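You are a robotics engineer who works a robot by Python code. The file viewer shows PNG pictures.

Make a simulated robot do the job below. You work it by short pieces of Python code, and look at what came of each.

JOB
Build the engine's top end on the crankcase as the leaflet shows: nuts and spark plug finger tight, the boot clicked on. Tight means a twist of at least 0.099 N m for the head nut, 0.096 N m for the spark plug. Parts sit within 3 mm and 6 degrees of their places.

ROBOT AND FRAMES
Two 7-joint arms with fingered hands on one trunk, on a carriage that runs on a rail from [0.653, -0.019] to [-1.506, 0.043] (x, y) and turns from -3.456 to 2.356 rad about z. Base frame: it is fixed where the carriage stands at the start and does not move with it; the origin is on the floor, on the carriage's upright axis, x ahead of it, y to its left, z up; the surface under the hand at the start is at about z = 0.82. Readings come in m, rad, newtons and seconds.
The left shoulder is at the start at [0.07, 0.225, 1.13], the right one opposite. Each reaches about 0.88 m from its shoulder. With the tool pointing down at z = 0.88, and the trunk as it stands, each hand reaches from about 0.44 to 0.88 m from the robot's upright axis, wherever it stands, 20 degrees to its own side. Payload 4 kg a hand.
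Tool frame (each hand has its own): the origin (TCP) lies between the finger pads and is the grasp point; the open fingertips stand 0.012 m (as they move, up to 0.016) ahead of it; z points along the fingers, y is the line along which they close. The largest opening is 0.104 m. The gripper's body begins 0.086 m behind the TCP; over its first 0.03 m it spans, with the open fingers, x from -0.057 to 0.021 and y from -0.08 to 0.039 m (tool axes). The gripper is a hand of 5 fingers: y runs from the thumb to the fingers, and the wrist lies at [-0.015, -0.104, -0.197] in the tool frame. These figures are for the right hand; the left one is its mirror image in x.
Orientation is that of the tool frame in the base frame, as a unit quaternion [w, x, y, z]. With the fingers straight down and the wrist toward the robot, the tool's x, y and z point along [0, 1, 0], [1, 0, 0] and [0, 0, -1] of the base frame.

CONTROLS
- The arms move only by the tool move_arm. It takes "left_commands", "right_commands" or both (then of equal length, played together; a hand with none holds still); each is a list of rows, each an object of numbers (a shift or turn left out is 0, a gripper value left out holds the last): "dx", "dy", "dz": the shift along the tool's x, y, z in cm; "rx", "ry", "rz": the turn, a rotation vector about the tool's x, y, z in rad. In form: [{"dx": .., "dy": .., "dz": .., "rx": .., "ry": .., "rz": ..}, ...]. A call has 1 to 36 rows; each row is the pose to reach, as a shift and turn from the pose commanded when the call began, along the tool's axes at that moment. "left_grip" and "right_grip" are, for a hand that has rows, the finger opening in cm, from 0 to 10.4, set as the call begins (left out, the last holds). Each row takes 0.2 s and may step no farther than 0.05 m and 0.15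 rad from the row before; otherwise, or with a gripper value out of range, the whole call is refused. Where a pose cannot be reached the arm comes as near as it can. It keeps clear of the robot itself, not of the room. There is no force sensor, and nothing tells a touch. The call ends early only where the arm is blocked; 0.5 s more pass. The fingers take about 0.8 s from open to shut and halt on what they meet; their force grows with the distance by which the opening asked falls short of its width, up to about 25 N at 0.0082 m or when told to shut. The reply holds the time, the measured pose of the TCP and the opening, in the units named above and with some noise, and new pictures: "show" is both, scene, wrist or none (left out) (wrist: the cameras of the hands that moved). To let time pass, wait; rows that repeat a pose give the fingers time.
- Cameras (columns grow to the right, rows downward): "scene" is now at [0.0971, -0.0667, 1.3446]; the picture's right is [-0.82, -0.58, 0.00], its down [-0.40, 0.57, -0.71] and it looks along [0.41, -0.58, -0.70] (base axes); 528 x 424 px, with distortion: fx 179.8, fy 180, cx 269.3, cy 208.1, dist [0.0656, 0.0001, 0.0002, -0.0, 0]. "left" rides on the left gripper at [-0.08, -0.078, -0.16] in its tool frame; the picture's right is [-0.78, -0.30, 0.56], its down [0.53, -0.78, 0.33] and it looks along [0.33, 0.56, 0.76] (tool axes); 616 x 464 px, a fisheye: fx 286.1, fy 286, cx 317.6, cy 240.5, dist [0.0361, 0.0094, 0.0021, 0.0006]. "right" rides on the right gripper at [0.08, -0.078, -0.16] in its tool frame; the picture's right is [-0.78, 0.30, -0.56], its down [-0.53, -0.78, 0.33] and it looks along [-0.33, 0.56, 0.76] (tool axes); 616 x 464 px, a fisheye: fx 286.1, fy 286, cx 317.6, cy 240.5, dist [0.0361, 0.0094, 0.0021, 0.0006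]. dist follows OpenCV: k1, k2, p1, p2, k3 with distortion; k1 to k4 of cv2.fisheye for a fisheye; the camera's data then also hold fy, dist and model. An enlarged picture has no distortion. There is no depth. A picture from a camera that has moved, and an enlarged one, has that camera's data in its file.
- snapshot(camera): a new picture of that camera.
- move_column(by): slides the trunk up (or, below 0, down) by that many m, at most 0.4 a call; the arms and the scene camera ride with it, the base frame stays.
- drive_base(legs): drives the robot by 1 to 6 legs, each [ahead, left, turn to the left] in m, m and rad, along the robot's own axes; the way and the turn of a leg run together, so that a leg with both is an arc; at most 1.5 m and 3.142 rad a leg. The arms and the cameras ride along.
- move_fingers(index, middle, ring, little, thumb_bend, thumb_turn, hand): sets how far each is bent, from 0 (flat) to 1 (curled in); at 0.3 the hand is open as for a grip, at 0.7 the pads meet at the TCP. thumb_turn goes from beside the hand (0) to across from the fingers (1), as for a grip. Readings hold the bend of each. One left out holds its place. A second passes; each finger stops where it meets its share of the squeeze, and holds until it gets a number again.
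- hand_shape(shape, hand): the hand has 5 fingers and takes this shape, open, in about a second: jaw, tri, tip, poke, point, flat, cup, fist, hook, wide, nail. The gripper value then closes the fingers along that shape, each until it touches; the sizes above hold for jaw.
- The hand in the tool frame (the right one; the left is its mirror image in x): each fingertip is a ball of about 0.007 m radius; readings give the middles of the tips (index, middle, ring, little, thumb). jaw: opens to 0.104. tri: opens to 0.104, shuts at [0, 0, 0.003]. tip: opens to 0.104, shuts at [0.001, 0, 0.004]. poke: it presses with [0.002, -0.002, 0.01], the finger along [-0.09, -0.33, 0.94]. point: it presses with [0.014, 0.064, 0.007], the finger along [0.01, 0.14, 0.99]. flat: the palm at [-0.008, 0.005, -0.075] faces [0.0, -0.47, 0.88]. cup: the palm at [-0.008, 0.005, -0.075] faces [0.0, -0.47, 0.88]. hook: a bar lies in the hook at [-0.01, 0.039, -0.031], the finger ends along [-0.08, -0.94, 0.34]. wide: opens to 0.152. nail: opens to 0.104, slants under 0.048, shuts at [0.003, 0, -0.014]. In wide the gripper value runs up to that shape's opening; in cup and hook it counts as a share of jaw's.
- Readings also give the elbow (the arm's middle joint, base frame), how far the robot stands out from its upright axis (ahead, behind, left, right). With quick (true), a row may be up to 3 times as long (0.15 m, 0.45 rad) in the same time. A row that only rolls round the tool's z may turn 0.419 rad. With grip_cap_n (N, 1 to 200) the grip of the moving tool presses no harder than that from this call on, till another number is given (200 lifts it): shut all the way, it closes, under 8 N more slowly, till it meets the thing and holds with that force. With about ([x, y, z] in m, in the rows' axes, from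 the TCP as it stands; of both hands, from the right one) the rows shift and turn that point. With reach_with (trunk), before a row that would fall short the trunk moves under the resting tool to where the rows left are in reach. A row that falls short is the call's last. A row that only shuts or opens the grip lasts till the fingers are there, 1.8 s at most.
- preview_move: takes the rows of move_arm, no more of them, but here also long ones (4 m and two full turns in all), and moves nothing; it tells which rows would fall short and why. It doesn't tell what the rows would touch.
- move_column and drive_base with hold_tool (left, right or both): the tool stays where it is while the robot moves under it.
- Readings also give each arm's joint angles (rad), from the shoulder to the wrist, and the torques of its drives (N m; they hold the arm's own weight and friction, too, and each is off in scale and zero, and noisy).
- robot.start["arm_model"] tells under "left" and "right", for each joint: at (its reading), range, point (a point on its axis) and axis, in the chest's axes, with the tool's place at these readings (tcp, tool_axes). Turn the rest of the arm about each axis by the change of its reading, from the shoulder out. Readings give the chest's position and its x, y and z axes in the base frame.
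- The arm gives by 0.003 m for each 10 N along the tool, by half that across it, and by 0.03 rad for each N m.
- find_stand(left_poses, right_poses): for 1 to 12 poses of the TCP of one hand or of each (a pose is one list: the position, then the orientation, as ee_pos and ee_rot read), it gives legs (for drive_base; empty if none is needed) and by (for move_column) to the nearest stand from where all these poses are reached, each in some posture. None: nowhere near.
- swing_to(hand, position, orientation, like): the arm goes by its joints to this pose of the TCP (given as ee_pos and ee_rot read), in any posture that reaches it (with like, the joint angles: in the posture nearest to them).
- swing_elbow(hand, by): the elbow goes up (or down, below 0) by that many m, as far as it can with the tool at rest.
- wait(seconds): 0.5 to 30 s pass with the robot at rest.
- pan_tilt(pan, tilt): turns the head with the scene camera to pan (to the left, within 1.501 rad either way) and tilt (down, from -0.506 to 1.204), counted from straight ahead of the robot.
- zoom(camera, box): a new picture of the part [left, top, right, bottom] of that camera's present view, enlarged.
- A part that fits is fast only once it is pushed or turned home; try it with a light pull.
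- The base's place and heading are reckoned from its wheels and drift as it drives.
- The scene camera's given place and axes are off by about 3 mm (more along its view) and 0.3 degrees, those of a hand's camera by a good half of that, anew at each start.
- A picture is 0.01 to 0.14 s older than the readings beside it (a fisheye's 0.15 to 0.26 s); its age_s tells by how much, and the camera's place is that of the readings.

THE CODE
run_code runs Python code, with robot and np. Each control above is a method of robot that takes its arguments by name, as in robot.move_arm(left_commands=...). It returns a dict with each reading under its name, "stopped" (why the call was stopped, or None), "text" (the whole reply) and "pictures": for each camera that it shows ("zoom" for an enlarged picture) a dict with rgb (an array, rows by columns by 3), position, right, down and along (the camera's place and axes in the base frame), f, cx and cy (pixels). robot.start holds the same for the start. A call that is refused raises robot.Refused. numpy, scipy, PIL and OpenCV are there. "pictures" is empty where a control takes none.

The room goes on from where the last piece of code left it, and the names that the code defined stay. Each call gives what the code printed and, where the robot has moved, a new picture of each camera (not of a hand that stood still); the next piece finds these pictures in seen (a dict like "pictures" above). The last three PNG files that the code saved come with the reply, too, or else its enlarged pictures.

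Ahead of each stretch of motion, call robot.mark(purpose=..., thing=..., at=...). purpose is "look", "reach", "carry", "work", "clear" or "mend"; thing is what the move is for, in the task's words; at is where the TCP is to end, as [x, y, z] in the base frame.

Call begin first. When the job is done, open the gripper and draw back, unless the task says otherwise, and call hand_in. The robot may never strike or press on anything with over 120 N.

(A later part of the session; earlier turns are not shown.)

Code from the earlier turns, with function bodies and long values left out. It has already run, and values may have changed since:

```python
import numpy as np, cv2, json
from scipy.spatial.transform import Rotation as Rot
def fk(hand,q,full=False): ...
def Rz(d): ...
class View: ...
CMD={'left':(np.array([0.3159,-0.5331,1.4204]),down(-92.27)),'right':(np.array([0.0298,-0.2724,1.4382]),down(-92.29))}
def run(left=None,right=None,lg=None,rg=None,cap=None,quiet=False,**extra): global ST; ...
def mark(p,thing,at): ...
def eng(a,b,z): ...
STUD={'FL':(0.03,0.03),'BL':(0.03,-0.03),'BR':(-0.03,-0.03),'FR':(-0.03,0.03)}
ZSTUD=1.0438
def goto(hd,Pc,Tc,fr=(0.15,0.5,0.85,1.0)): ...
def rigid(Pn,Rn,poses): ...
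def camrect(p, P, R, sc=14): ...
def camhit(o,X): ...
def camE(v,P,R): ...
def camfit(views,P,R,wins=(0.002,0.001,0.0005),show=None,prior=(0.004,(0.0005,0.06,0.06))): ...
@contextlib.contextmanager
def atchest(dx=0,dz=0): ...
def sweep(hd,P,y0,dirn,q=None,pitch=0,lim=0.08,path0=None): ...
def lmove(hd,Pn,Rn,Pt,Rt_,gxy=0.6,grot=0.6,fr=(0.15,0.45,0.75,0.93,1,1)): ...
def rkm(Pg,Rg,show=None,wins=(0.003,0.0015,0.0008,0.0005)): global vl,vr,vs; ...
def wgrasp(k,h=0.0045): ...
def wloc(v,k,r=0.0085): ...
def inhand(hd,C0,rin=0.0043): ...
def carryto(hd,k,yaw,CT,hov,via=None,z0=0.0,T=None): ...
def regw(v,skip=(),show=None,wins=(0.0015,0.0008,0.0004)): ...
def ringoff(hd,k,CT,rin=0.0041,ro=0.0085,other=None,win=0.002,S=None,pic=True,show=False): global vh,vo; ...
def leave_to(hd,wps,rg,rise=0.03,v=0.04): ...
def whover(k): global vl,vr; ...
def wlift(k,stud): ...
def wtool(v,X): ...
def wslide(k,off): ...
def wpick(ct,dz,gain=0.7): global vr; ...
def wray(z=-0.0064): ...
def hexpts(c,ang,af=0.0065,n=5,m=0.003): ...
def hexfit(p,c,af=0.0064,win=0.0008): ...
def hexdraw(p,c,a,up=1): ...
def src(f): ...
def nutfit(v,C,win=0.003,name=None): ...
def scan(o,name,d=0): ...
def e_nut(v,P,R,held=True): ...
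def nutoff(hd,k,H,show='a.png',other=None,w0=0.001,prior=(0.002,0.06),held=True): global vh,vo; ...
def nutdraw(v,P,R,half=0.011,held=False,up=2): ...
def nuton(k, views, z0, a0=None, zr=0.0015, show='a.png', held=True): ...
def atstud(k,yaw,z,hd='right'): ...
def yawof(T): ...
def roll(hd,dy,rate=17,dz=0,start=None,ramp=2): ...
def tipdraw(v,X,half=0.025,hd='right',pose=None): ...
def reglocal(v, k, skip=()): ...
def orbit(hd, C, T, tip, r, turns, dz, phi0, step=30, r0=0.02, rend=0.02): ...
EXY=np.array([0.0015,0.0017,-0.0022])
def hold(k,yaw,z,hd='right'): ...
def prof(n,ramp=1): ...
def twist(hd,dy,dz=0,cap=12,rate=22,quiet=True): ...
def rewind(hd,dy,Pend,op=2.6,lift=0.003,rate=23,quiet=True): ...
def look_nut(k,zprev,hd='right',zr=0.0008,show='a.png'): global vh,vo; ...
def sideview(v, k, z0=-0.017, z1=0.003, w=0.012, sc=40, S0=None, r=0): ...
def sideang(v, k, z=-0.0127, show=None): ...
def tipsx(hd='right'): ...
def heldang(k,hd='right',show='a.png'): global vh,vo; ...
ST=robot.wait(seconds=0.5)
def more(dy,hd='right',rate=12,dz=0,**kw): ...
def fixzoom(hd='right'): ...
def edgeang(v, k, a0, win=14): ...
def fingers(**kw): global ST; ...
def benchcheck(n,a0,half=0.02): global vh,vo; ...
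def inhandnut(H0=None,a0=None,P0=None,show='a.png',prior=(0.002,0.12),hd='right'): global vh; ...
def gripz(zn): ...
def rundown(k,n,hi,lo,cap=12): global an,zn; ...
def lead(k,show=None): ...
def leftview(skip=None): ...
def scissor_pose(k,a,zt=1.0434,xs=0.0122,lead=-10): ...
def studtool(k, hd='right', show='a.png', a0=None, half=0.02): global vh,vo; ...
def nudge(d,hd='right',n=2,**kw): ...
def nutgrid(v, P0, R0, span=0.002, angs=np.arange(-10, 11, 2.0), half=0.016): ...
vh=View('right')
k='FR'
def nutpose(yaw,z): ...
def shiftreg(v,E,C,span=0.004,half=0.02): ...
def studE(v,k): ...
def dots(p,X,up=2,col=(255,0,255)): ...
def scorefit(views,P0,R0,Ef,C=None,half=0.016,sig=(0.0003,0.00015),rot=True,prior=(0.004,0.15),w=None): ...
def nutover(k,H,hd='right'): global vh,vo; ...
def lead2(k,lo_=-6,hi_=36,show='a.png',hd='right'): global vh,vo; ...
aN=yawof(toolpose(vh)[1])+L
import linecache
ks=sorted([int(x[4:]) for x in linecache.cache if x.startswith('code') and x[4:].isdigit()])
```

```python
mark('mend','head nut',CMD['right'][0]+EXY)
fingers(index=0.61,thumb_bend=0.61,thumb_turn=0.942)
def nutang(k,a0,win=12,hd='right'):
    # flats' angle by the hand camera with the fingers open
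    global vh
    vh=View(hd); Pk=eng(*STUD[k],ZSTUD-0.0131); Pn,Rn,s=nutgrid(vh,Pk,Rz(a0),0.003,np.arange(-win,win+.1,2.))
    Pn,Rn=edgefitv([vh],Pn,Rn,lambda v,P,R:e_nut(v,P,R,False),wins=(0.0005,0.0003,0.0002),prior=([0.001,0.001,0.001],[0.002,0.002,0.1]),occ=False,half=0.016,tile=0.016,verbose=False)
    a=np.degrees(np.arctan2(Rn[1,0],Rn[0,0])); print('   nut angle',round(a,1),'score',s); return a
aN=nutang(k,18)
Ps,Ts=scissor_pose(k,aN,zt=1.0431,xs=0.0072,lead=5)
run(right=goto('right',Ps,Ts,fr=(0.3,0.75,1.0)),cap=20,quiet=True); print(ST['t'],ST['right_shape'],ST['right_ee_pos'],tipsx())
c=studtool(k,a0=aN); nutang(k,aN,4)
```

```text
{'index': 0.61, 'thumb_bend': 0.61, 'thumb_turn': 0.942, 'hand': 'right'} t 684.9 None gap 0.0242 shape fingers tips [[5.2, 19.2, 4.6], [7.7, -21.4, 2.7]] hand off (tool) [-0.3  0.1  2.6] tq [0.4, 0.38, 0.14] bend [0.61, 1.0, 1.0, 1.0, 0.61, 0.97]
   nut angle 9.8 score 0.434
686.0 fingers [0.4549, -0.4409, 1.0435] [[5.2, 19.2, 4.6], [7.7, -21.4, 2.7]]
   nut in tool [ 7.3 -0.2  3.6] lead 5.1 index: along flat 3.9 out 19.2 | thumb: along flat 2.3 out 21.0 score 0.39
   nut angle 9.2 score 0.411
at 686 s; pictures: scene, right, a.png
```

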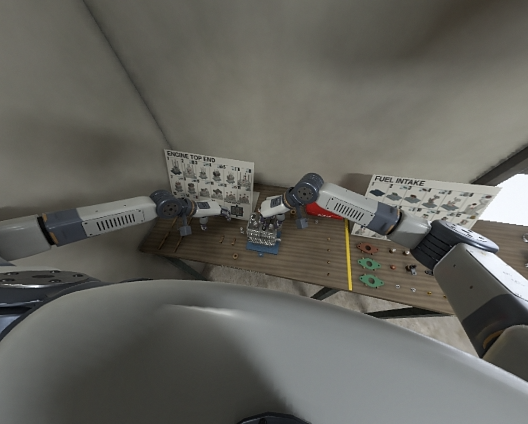

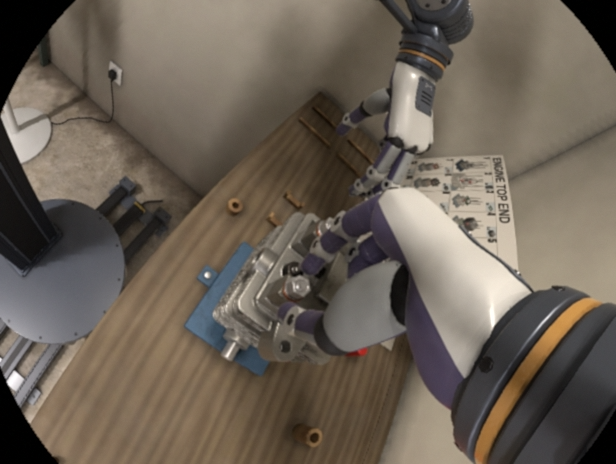

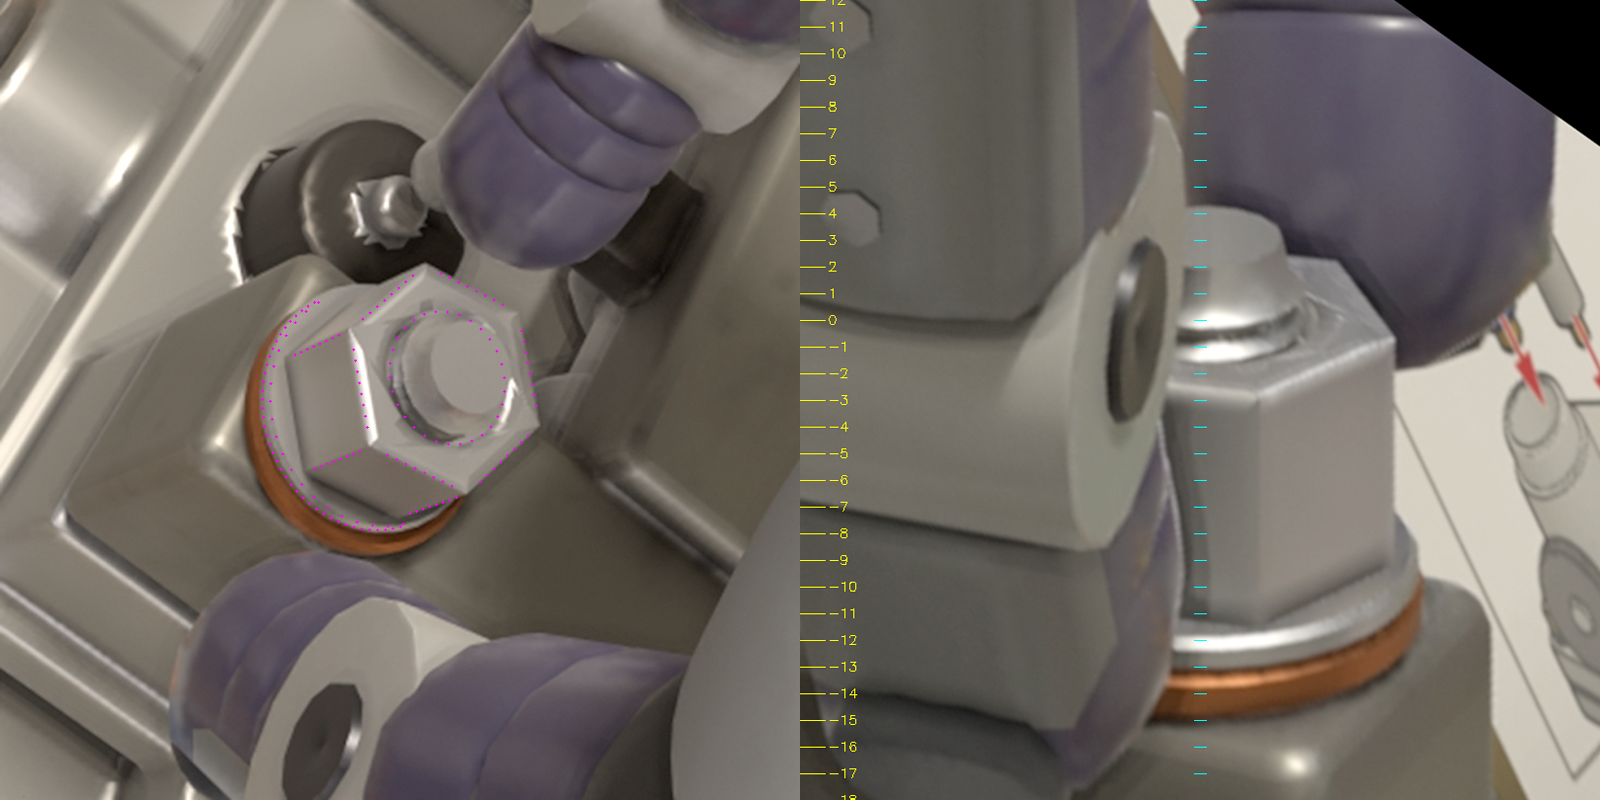

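```python
mark('work','head nut',CMD['right'][0]+EXY)
fingers(index=0.78,thumb_bend=0.78); print(ST['right_ee_pos']); c=studtool(k,a0=aN)
```

```text
{'index': 0.78, 'thumb_bend': 0.78, 'hand': 'right'} t 687.1 None gap 0.0074 shape fingers tips [[7.4, 15.2, 3.2], [8.4, -7.7, 1.6]] hand off (tool) [ 0.  -2.1  4. ] tq [0.7, 1.39, 0.19] bend [0.65, 1.0, 1.0, 1.0, 0.68, 0.98]
[0.4529, -0.4416, 1.0413]
   nut in tool [7.6 3.3 2.9] lead 5.0 index: along flat 1.2 out 11.8 | thumb: along flat 1.7 out 10.9 score 0.28
at 687 s; pictures: scene, right, a.png
```

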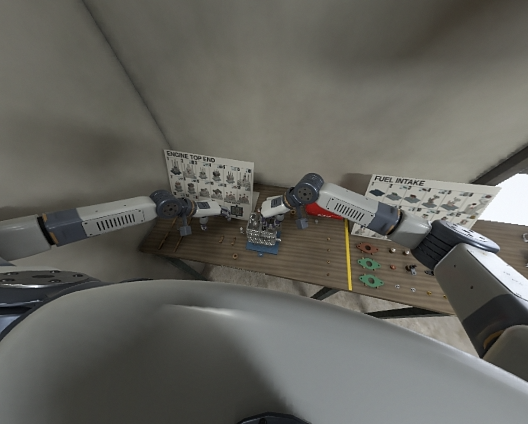

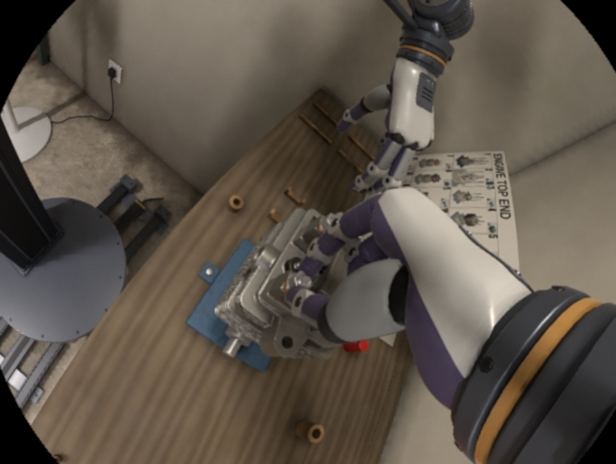

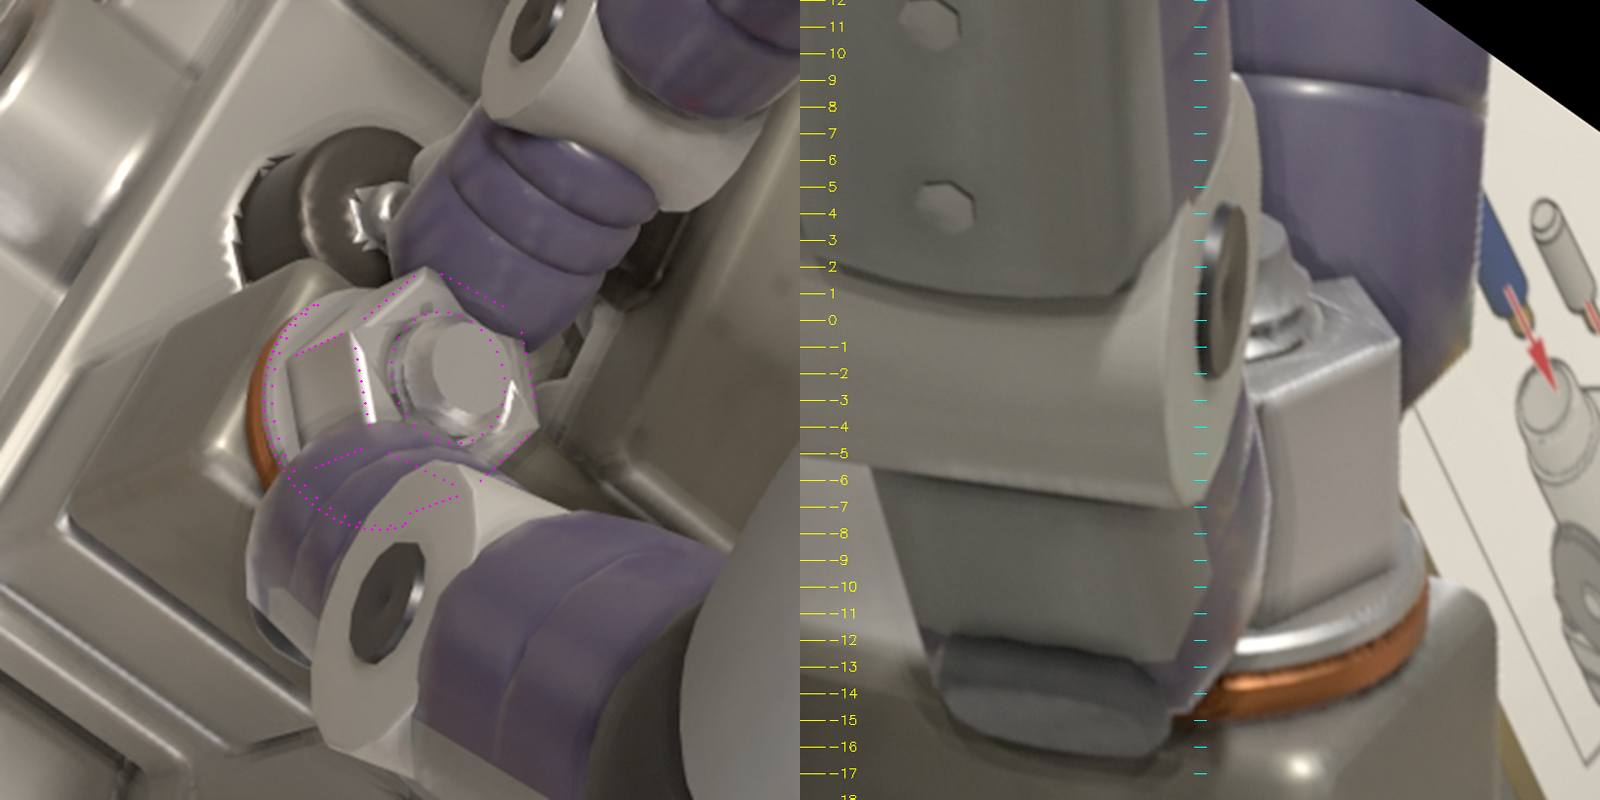

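```python
fingers(thumb_turn=0.90); print(ST['right_ee_pos']); c=studtool(k,a0=aN)
```

```text
{'thumb_turn': 0.9, 'hand': 'right'} t 688.4 None gap 0.0007 shape fingers tips [[6.8, 10.4, 1.5], [19.5, 13.0, -7.9]] hand off (tool) [0.8 3.4 3. ] tq [0.13, -0.32, -0.02] bend [0.71, 1.0, 1.0, 1.0, 0.82, 0.93]
[0.4583, -0.4404, 1.0423]
   nut in tool [ 6.9 -3.2  4.1] lead 5.0 index: along flat 1.3 out 13.6 | thumb: along flat 11.1 out -17.3 score 0.33
at 688 s; pictures: scene, right, a.png
```

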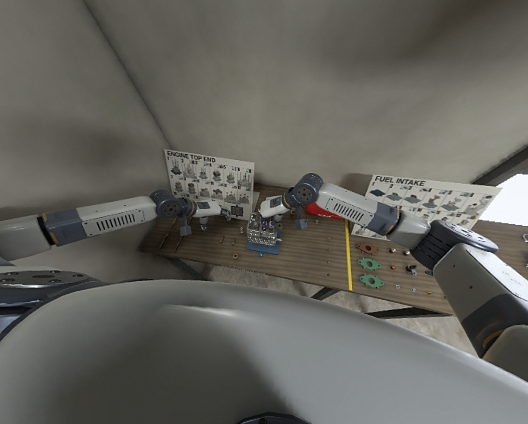

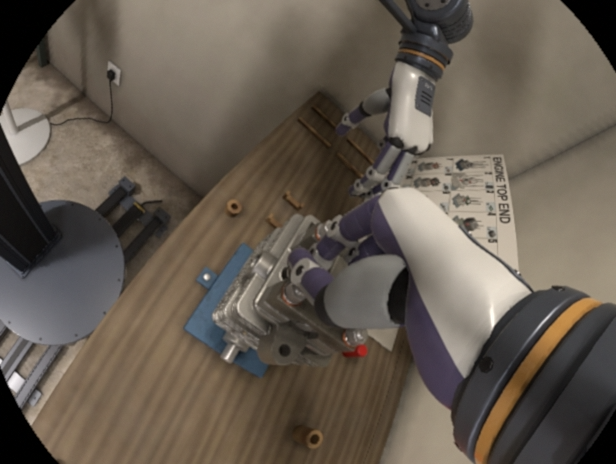

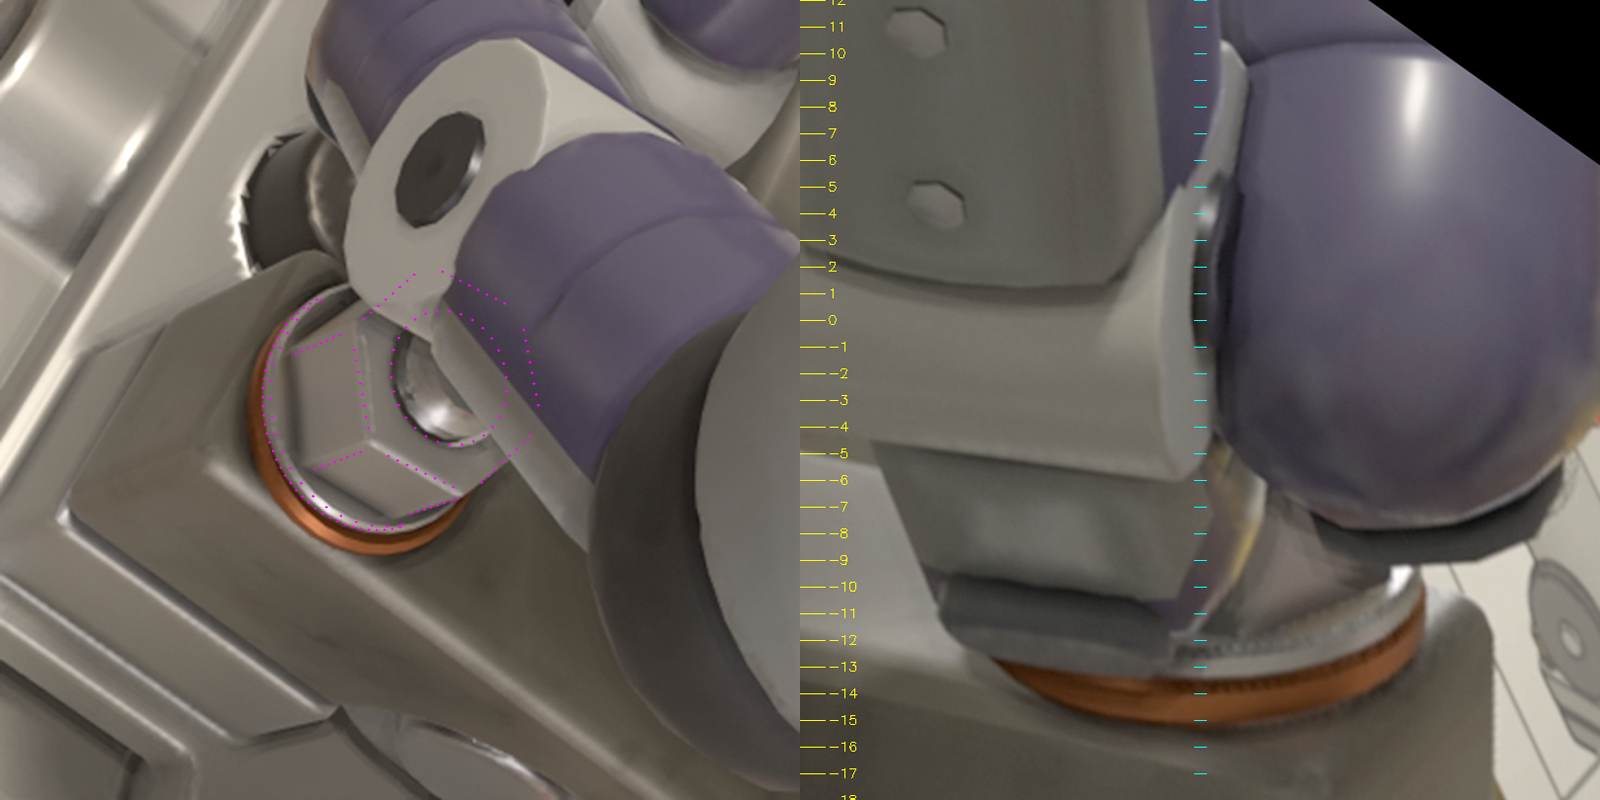

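```python
mark('mend','head nut',CMD['right'][0]+EXY)
fingers(index=0.58,thumb_bend=0.56,thumb_turn=0.84)
aN=nutang(k,6)+60
Ps,Ts=scissor_pose(k,aN,zt=1.0430,xs=0.0072,lead=5); P,T=CMD['right']; S=eng(*STUD[k],0)
y0,y1=yawof(T),yawof(Ts); path=[]
for f,dz in zip(prof(7),(0.0012,0.0022,0.0022,0.0022,0.0018,0.0008,0)):
    p=scissor_pose(k,y0+(y1-y0)*f+5,zt=1.0430+dz,xs=0.0072,lead=5); path.append(p)
run(right=path,rg=2.4,cap=22,quiet=True); print(ST['t'],ST['right_ee_pos'],tipsx())
fingers(index=0.61,thumb_bend=0.61,thumb_turn=0.942); print(ST['right_ee_pos'])
aN=nutang(k,aN,4); c=studtool(k,a0=aN)
```

```text
{'index': 0.58, 'thumb_bend': 0.56, 'thumb_turn': 0.84, 'hand': 'right'} t 689.8 None gap 0.0387 shape fingers tips [[6.0, 22.5, 3.1], [22.1, -28.0, 2.0]] hand off (tool) [ 0.2 -0.   3. ] tq [0.33, 0.53, 0.05] bend [0.58, 1.0, 1.0, 1.0, 0.56, 0.88]
   nut angle 4.9 score 0.425
691.7 [0.4628, -0.4371, 1.0419] [[0.1, 18.5, 3.2], [-0.2, -19.3, 2.0]]
{'index': 0.61, 'thumb_bend': 0.61, 'thumb_turn': 0.942, 'hand': 'right'} t 692.6 None gap 0.0248 shape fingers tips [[5.0, 18.0, 4.1], [7.7, -21.7, 2.5]] hand off (tool) [-1.4  2.   3.1] tq [0.62, -0.1, 0.07] bend [0.62, 0.93, 0.95, 0.96, 0.61, 0.97]
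[0.4628, -0.4369, 1.0421]
   nut angle 64.7 score 0.447
   nut in tool [ 7.2 -0.1  3.2] lead 4.8 index: along flat 3.7 out 17.9 | thumb: along flat 2.3 out 21.4 score 0.42
at 693 s; pictures: scene, right, a.png
```

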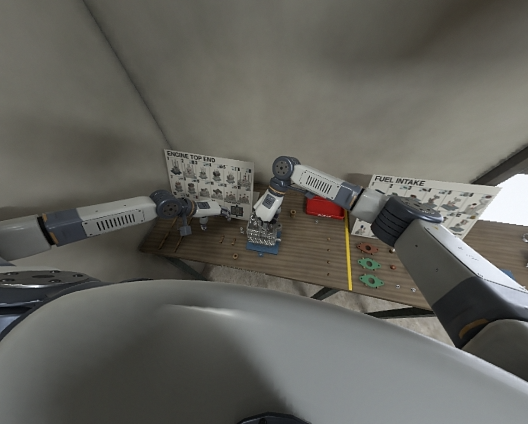

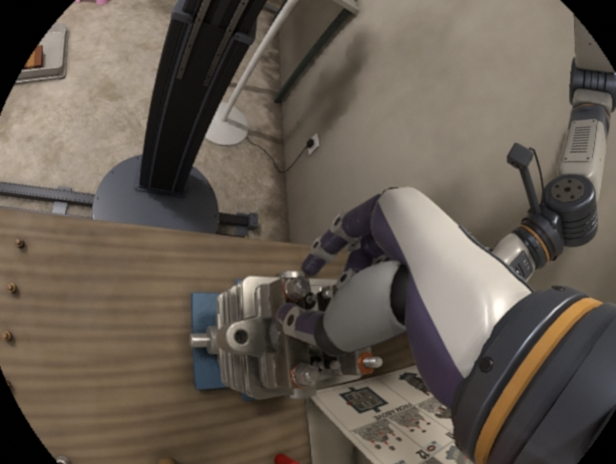

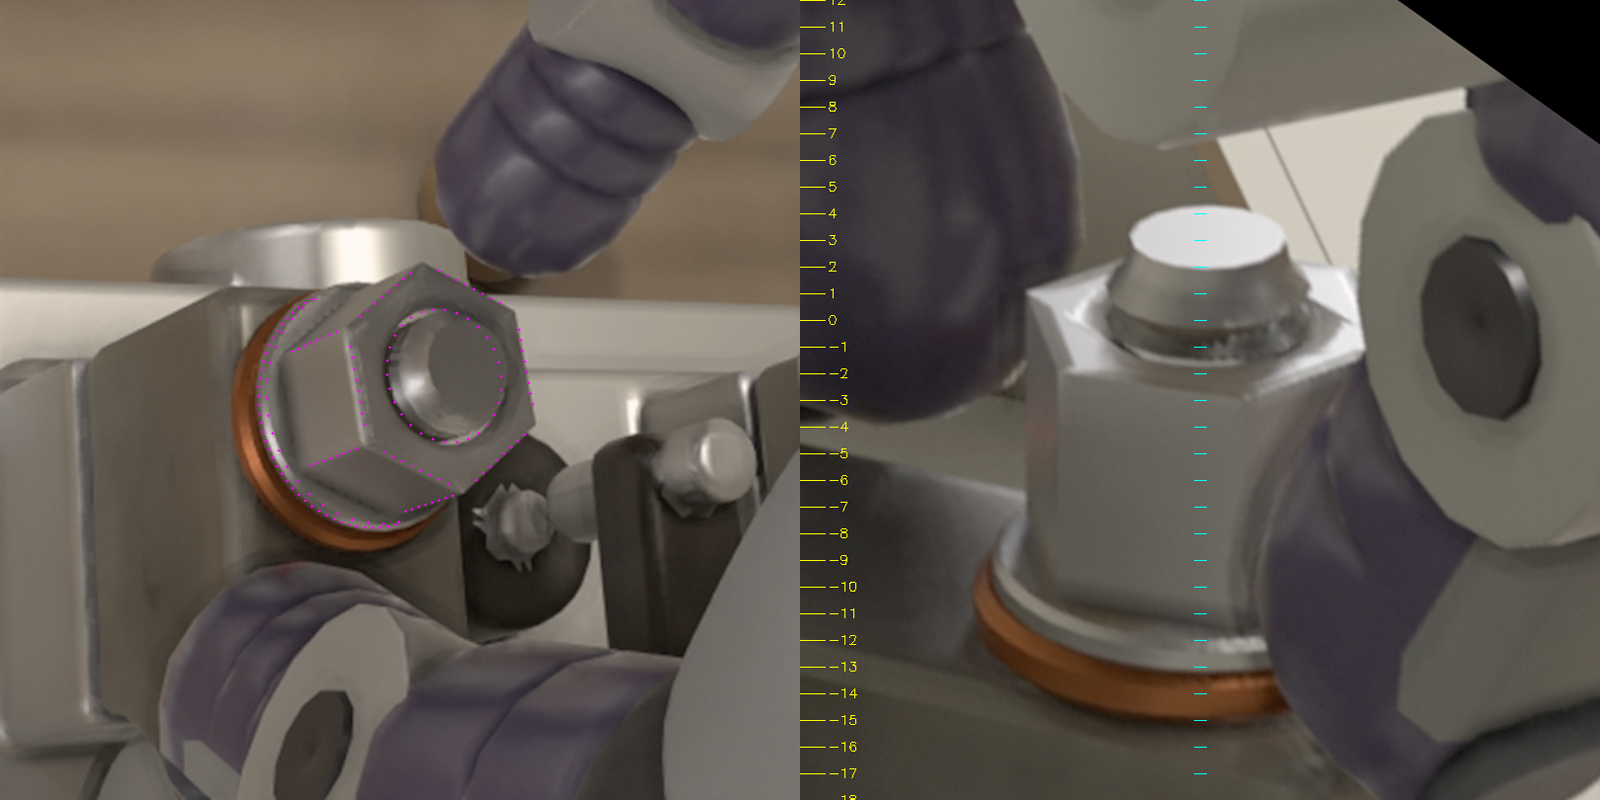

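```python
mark('work','head nut',CMD['right'][0]+EXY)
fingers(index=0.78,thumb_bend=0.78); print(ST['right_ee_pos']); c=studtool(k,a0=aN)
```

```text
{'index': 0.78, 'thumb_bend': 0.78, 'hand': 'right'} t 693.6 None gap 0.0075 shape fingers tips [[6.6, 13.8, 2.3], [9.5, -7.5, 2.5]] hand off (tool) [-2.8 -1.8  4.3] tq [1.29, -0.51, 0.3] bend [0.66, 0.93, 0.95, 0.96, 0.68, 0.98]
[0.4621, -0.4408, 1.0409]
   nut in tool [7.9 2.4 2.4] lead 4.7 index: along flat 2.2 out 11.3 | thumb: along flat 2.4 out 9.7 score 0.32
at 694 s; pictures: scene, right, a.png
```

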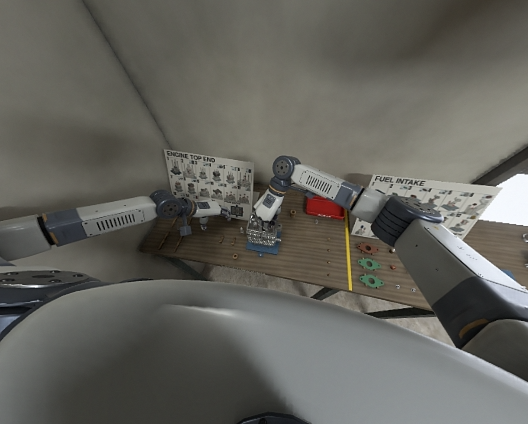

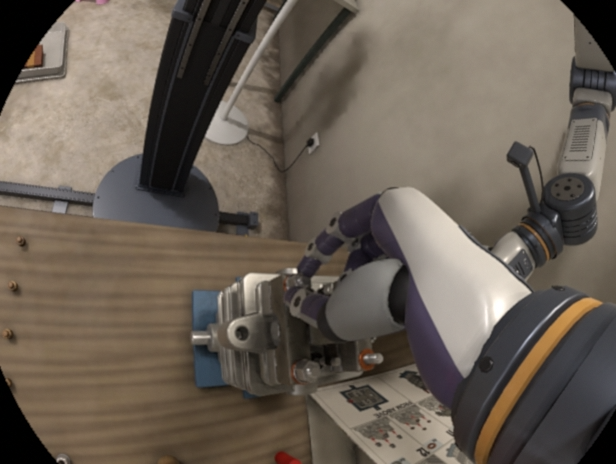

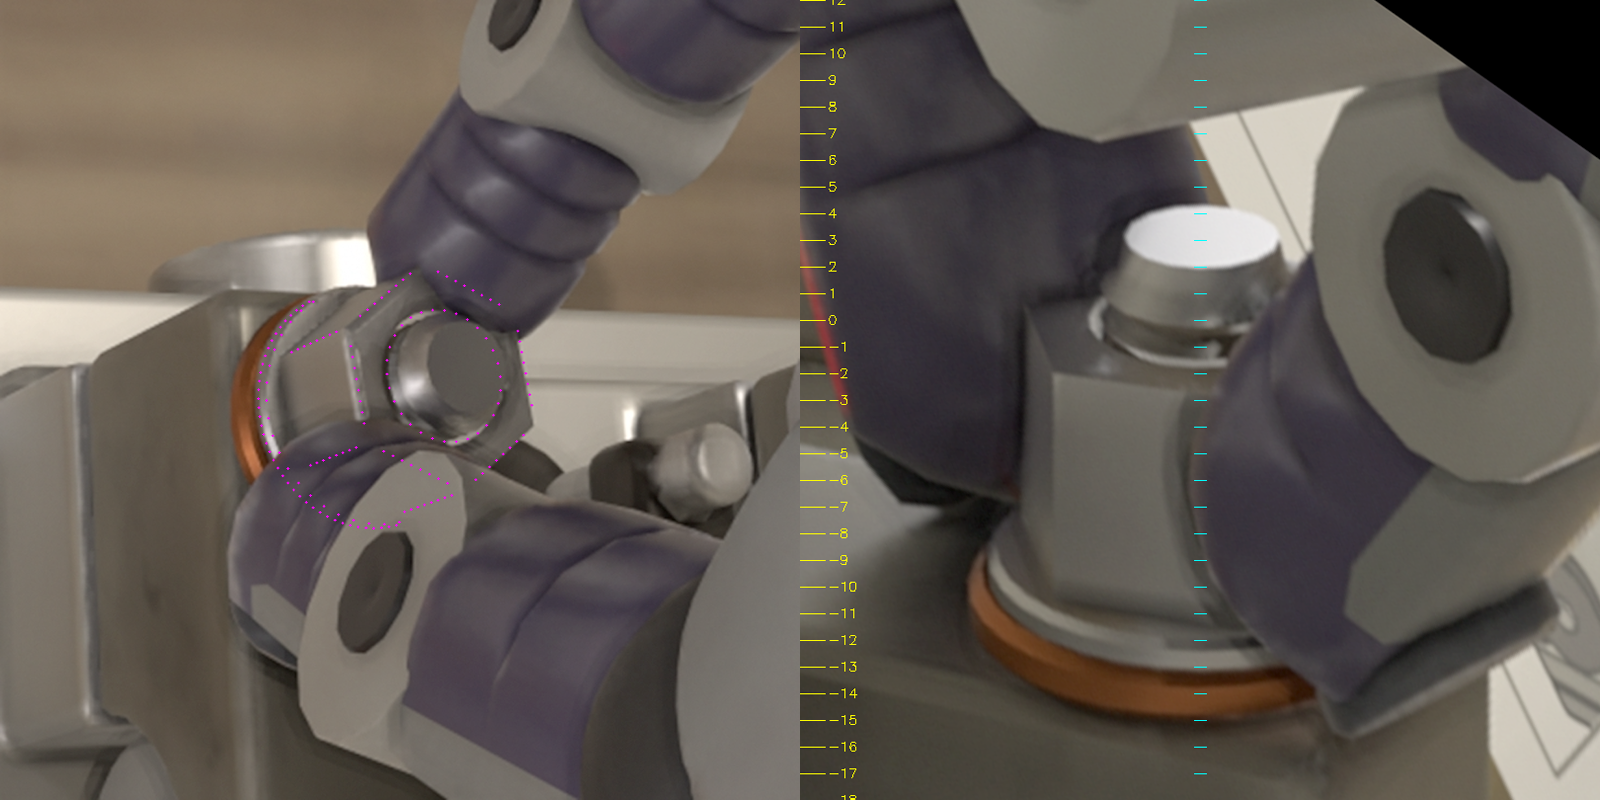

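```python
def wristJ(q,pt,hd='right'):
    # rows: joints 5..7; columns: force (tool) at pt, moment (tool)
    P,T=fk(hd,np.array(q,float)); J=[]
    for j in range(7):
        q2=np.array(q,float); q2[j]+=1e-5; P2,T2=fk(hd,q2)
        J.append(np.r_[T.T@((P2+T2@pt)-(P+T@pt))/1e-5,Rot.from_matrix(T.T@T2).as_rotvec()/1e-5])
    return np.array(J)
q=ST['right_joint angles']; print(q,ST['right_joint torques']); J=wristJ(q,np.array([0.008,0.002,0.003])); print(np.round(J,3))
qFL=[0.918,0.237,-1.482,1.768,0.599,-1.054,0.578]
def est(q,d,fz=0):
    J=wristJ(q,np.array([0.008,0.002,0.003]))[4:]; A=J[:,[0,1,5]]; x=np.linalg.solve(A,-np.array(d)-J[:,2]*fz); return np.round(x,3)
for nm,qq,d,fz in (('FL slip1',qFL,(-0.1,1.49,0.43),2),('FL deep',qFL,(-0.13,0.8,0.15),0),('FL .91',qFL,(-0.13,0.78,0.24),0),('FL past',qFL,(0.4,-0.73,-0.14),3),('FR1',[0.96,0.304,-1.36,1.546,1.466,-1.11,-0.866],(0.78,0.37,0.14),3),('FR1b',[0.96,0.304,-1.36,1.546,1.466,-1.11,-0.866],(0.99,0.13,0.29),6),('FR now',q,(0.67,-0.41,0.23),4)):
    print(nm,'Fx,Fy,Mz on the hand',est(qq,d,fz),est(qq,d,0))
```

```text
[1.051, 0.091, -1.401, 1.229, 1.689, -1.494, -1.593] [17.0, -5.88, 3.73, 4.05, 1.29, -0.51, 0.3]
[[-0.189 -0.354 -0.348  0.884 -0.468 -0.003]
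 [ 0.324 -0.462  0.148  0.237  0.442  0.865]
 [-0.239 -0.082 -0.287 -0.322 -0.804  0.5  ]
 [-0.033  0.273 -0.156 -0.079 -0.503 -0.861]
 [-0.002  0.201 -0.107 -0.997  0.028  0.075]
 [-0.224  0.009  0.021  0.022 -0.798  0.602]
 [ 0.036  0.018 -0.014  0.     0.602  0.799]]
FL slip1 Fx,Fy,Mz on the hand [-3.108 -6.147 -0.224] [-3.337 -7.21  -0.224]
FL deep Fx,Fy,Mz on the hand [-1.409 -3.985 -0.033] [-1.409 -3.985 -0.033]
FL .91 Fx,Fy,Mz on the hand [-1.465 -4.041 -0.142] [-1.465 -4.041 -0.142]
FL past Fx,Fy,Mz on the hand [0.553 6.119 0.062] [0.209 4.524 0.062]
FR1 Fx,Fy,Mz on the hand [-1.022 -2.65  -0.017] [-1.366 -4.244 -0.017]
FR1b Fx,Fy,Mz on the hand [-2.271 -0.887 -0.138] [-2.959 -4.076 -0.138]
FR now Fx,Fy,Mz on the hand [-1.808 -1.185 -0.111] [-2.267 -3.311 -0.111]
at 694 s; pictures: none, as the robot has not moved
```

```python
TQ0=np.array([0.62,-0.10,0.07])
def twistnow(): 
    e=est(ST['right_joint angles'],np.array(ST['right_joint torques'][4:])-TQ0); print('   by the wrist torques: Fx,Fy',e[:2],'tightening twist',-e[2]); return -e[2]
fingers(thumb_turn=0.92); twistnow(); c=studtool(k,a0=aN)
```

```text
{'thumb_turn': 0.92, 'hand': 'right'} t 694.8 None gap 0.0001 shape fingers tips [[5.7, 8.0, 0.4], [18.3, 13.2, -6.9]] hand off (tool) [-1.2  5.4  2.7] tq [-0.05, -0.03, -0.09] bend [0.71, 0.93, 0.95, 0.96, 0.82, 0.95]
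   by the wrist torques: Fx,Fy [0.714 3.297] tightening twist -0.093
   nut in tool [ 7.6 -3.7  2.8] lead 4.7 index: along flat 2.9 out 11.5 | thumb: along flat 9.3 out -17.7 score 0.32
at 695 s; pictures: scene, right, a.png
```

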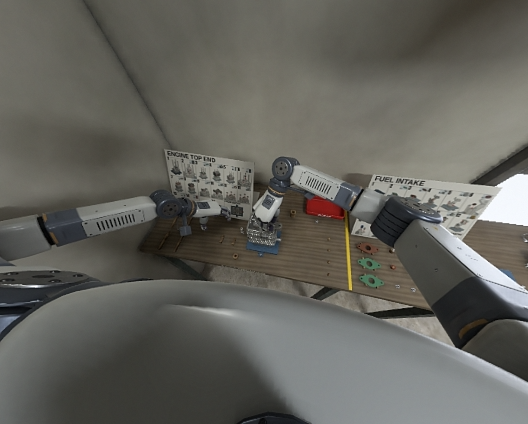

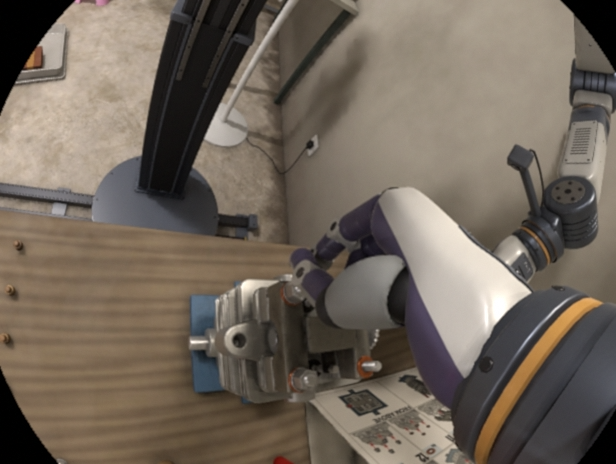

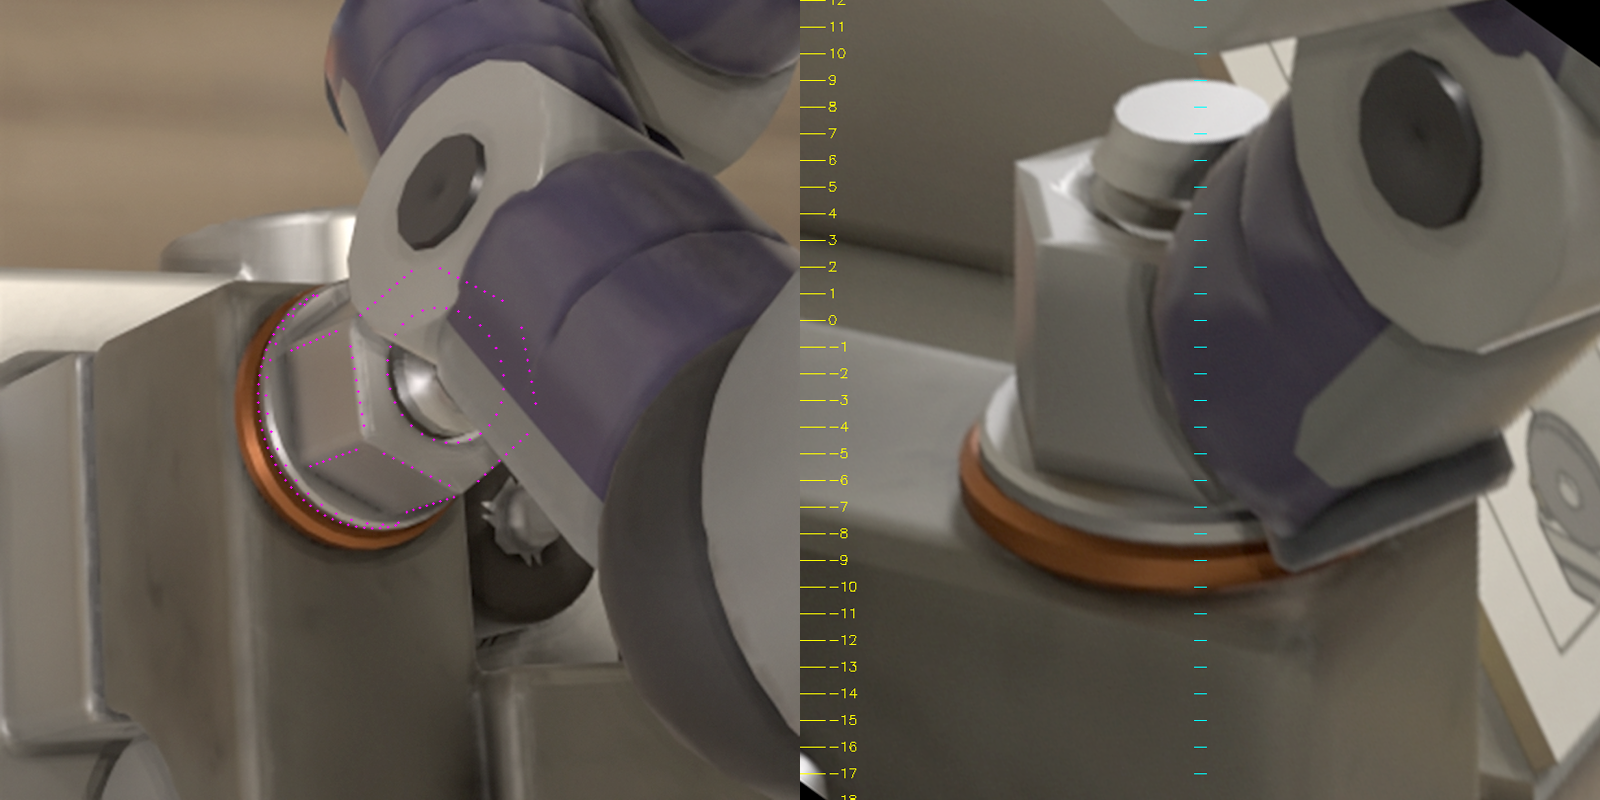

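```python
mark('mend','head nut',CMD['right'][0]+EXY)
fingers(index=0.6,thumb_bend=0.58,thumb_turn=0.86)
aN=nutang(k,58)
Ps,Ts=scissor_pose(k,aN,zt=1.0428,xs=0.0072,lead=5)
run(right=goto('right',Ps,Ts,fr=(0.4,1.0)),cap=25,quiet=True)
fingers(index=0.62,thumb_bend=0.62,thumb_turn=0.962); print(ST['right_ee_pos']); TQ0=np.array(ST['right_joint torques'][4:])
aN=nutang(k,aN,4); c=studtool(k,a0=aN)
```

```text
{'index': 0.6, 'thumb_bend': 0.58, 'thumb_turn': 0.86, 'hand': 'right'} t 696.1 None gap 0.033 shape fingers tips [[6.6, 19.3, 2.3], [18.8, -28.0, 1.7]] hand off (tool) [-2.8  1.3  3.2] tq [0.62, -0.07, 0.09] bend [0.62, 0.93, 0.95, 0.96, 0.56, 0.9]
   nut angle 61.3 score 0.442
{'index': 0.62, 'thumb_bend': 0.62, 'thumb_turn': 0.962, 'hand': 'right'} t 697.9 None gap 0.0219 shape fingers tips [[6.0, 17.2, 3.8], [5.4, -19.5, 3.5]] hand off (tool) [-2.8  2.2  2.7] tq [0.6, -0.02, 0.06] bend [0.62, 0.93, 0.95, 0.96, 0.61, 0.98]
[0.4639, -0.438, 1.0423]
   nut angle 60.8 score 0.439
   nut in tool [ 7.3 -0.8  3.1] lead 4.6 index: along flat 2.8 out 17.8 | thumb: along flat -0.4 out 18.8 score 0.42
at 698 s; pictures: scene, right, a.png
```

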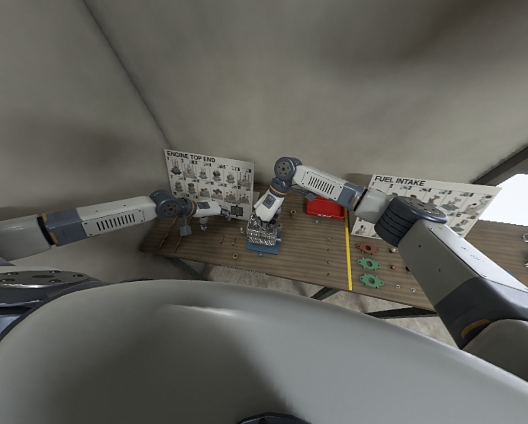

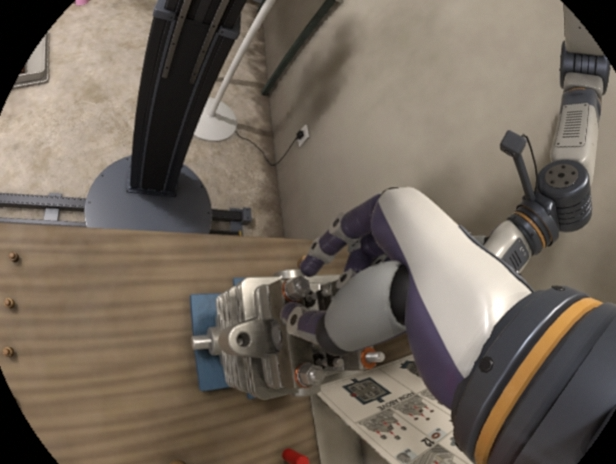

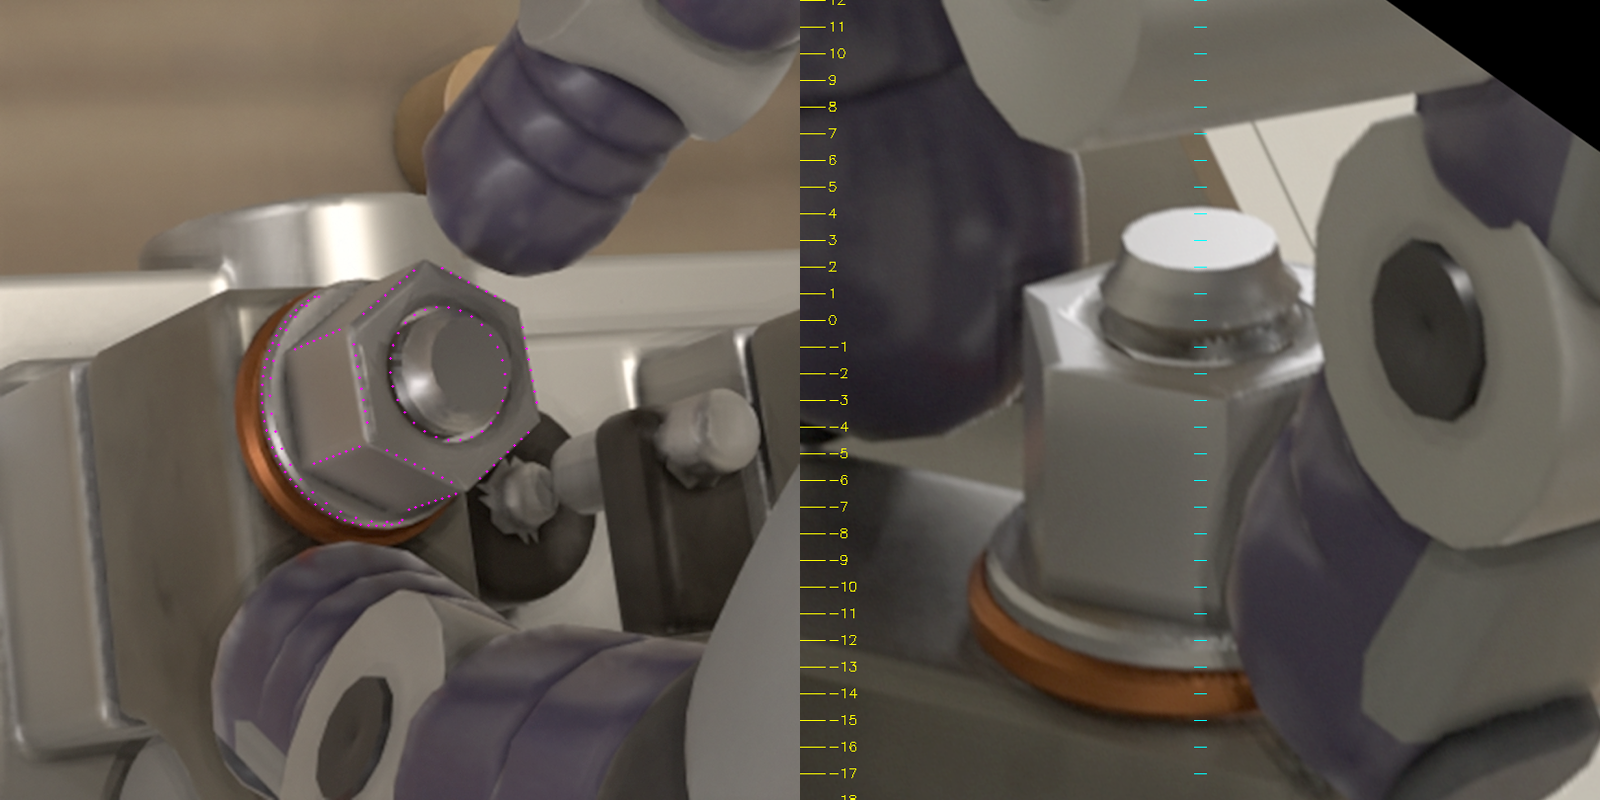

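```python
mark('work','head nut',CMD['right'][0]+EXY)
fingers(index=0.78,thumb_bend=0.78); print(ST['right_ee_pos']); twistnow(); c=studtool(k,a0=aN)
```

```text
{'index': 0.78, 'thumb_bend': 0.78, 'hand': 'right'} t 699.0 None gap 0.0071 shape fingers tips [[9.1, 14.6, 4.1], [6.8, -7.9, 3.1]] hand off (tool) [-2.8 -0.7  2.3] tq [1.36, -0.61, 0.27] bend [0.65, 0.93, 0.95, 0.96, 0.69, 0.99]
[0.4623, -0.4404, 1.0427]
   by the wrist torques: Fx,Fy [-3.084 -3.588] tightening twist 0.043
   nut in tool [8.2 2.6 3.3] lead 4.5 index: along flat 0.0 out 12.1 | thumb: along flat -0.6 out 10.5 score 0.34
at 699 s; pictures: scene, right, a.png
```

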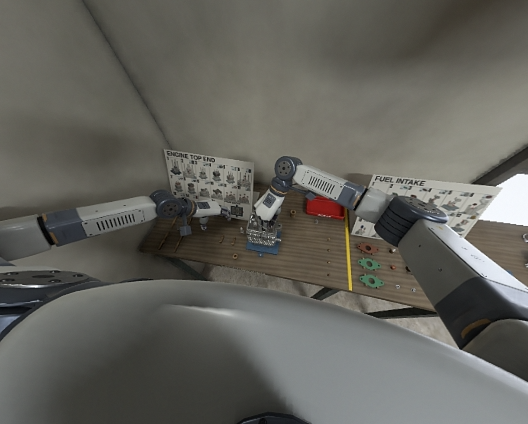

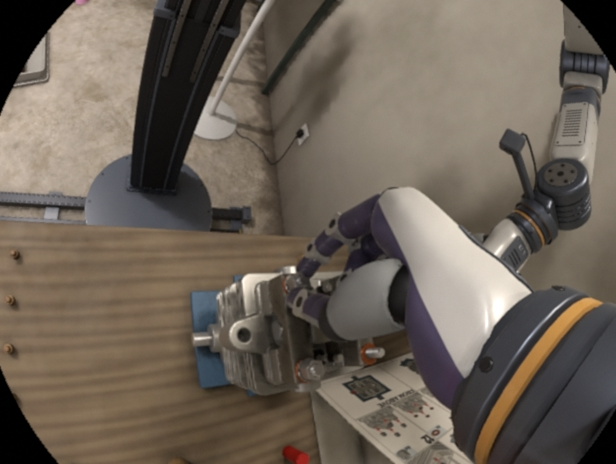

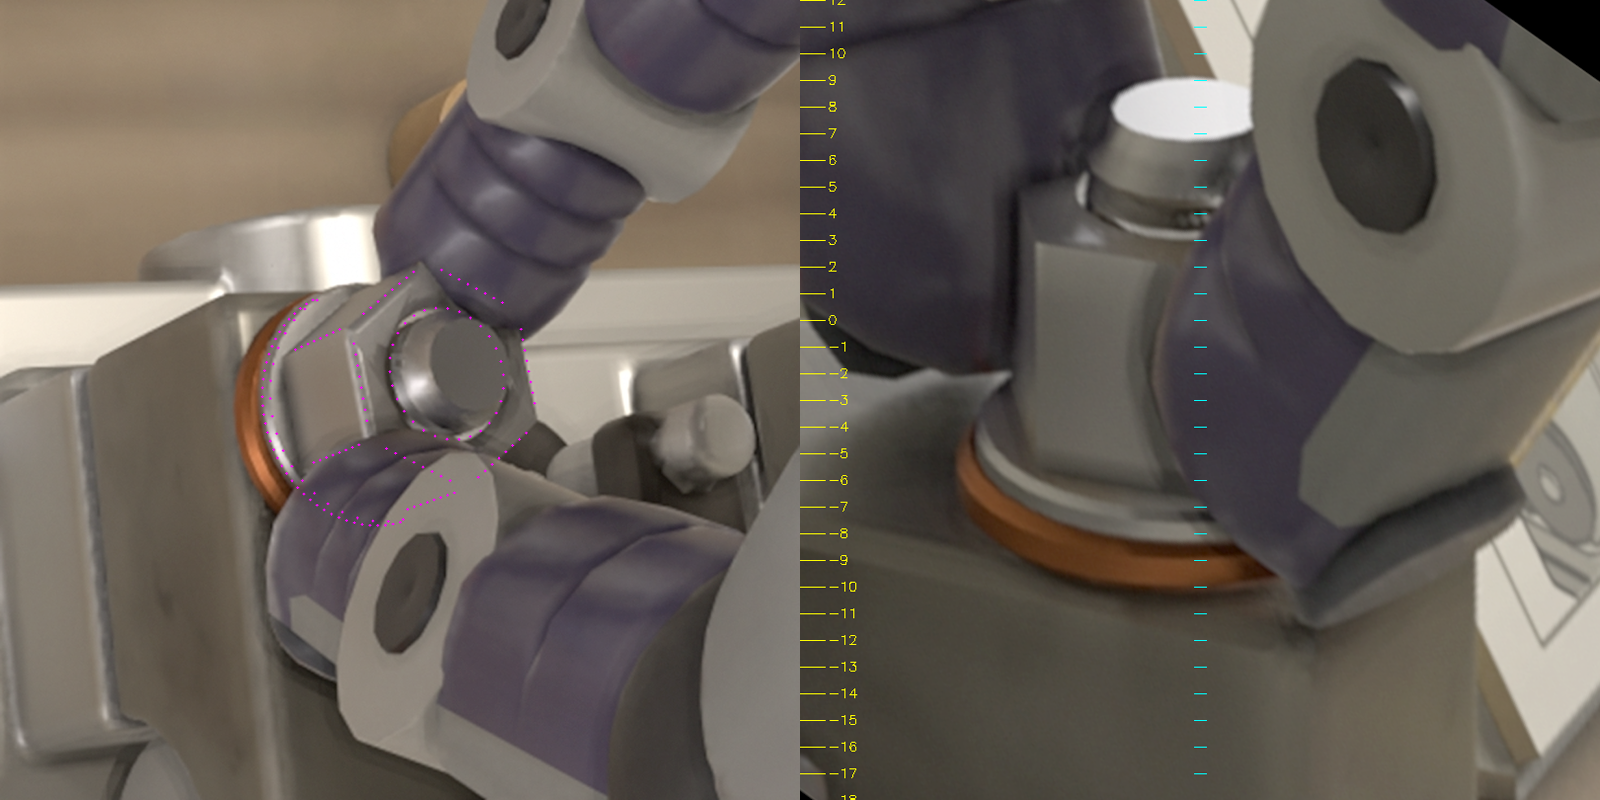

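```python
fingers(thumb_turn=0.932); twistnow(); c=studtool(k,a0=aN)
```

```text
{'thumb_turn': 0.932, 'hand': 'right'} t 700.3 None gap 0.0002 shape fingers tips [[8.4, 7.6, 1.9], [17.7, 12.3, -6.0]] hand off (tool) [-0.9  4.7  1.6] tq [-0.07, -0.1, -0.09] bend [0.71, 0.93, 0.95, 0.96, 0.82, 0.94]
   by the wrist torques: Fx,Fy [0.236 3.29 ] tightening twist -0.102
   nut in tool [ 7.6 -4.1  3.2] lead 4.4 index: along flat 0.1 out 11.8 | thumb: along flat 8.8 out -17.2 score 0.37
at 700 s; pictures: scene, right, a.png
```

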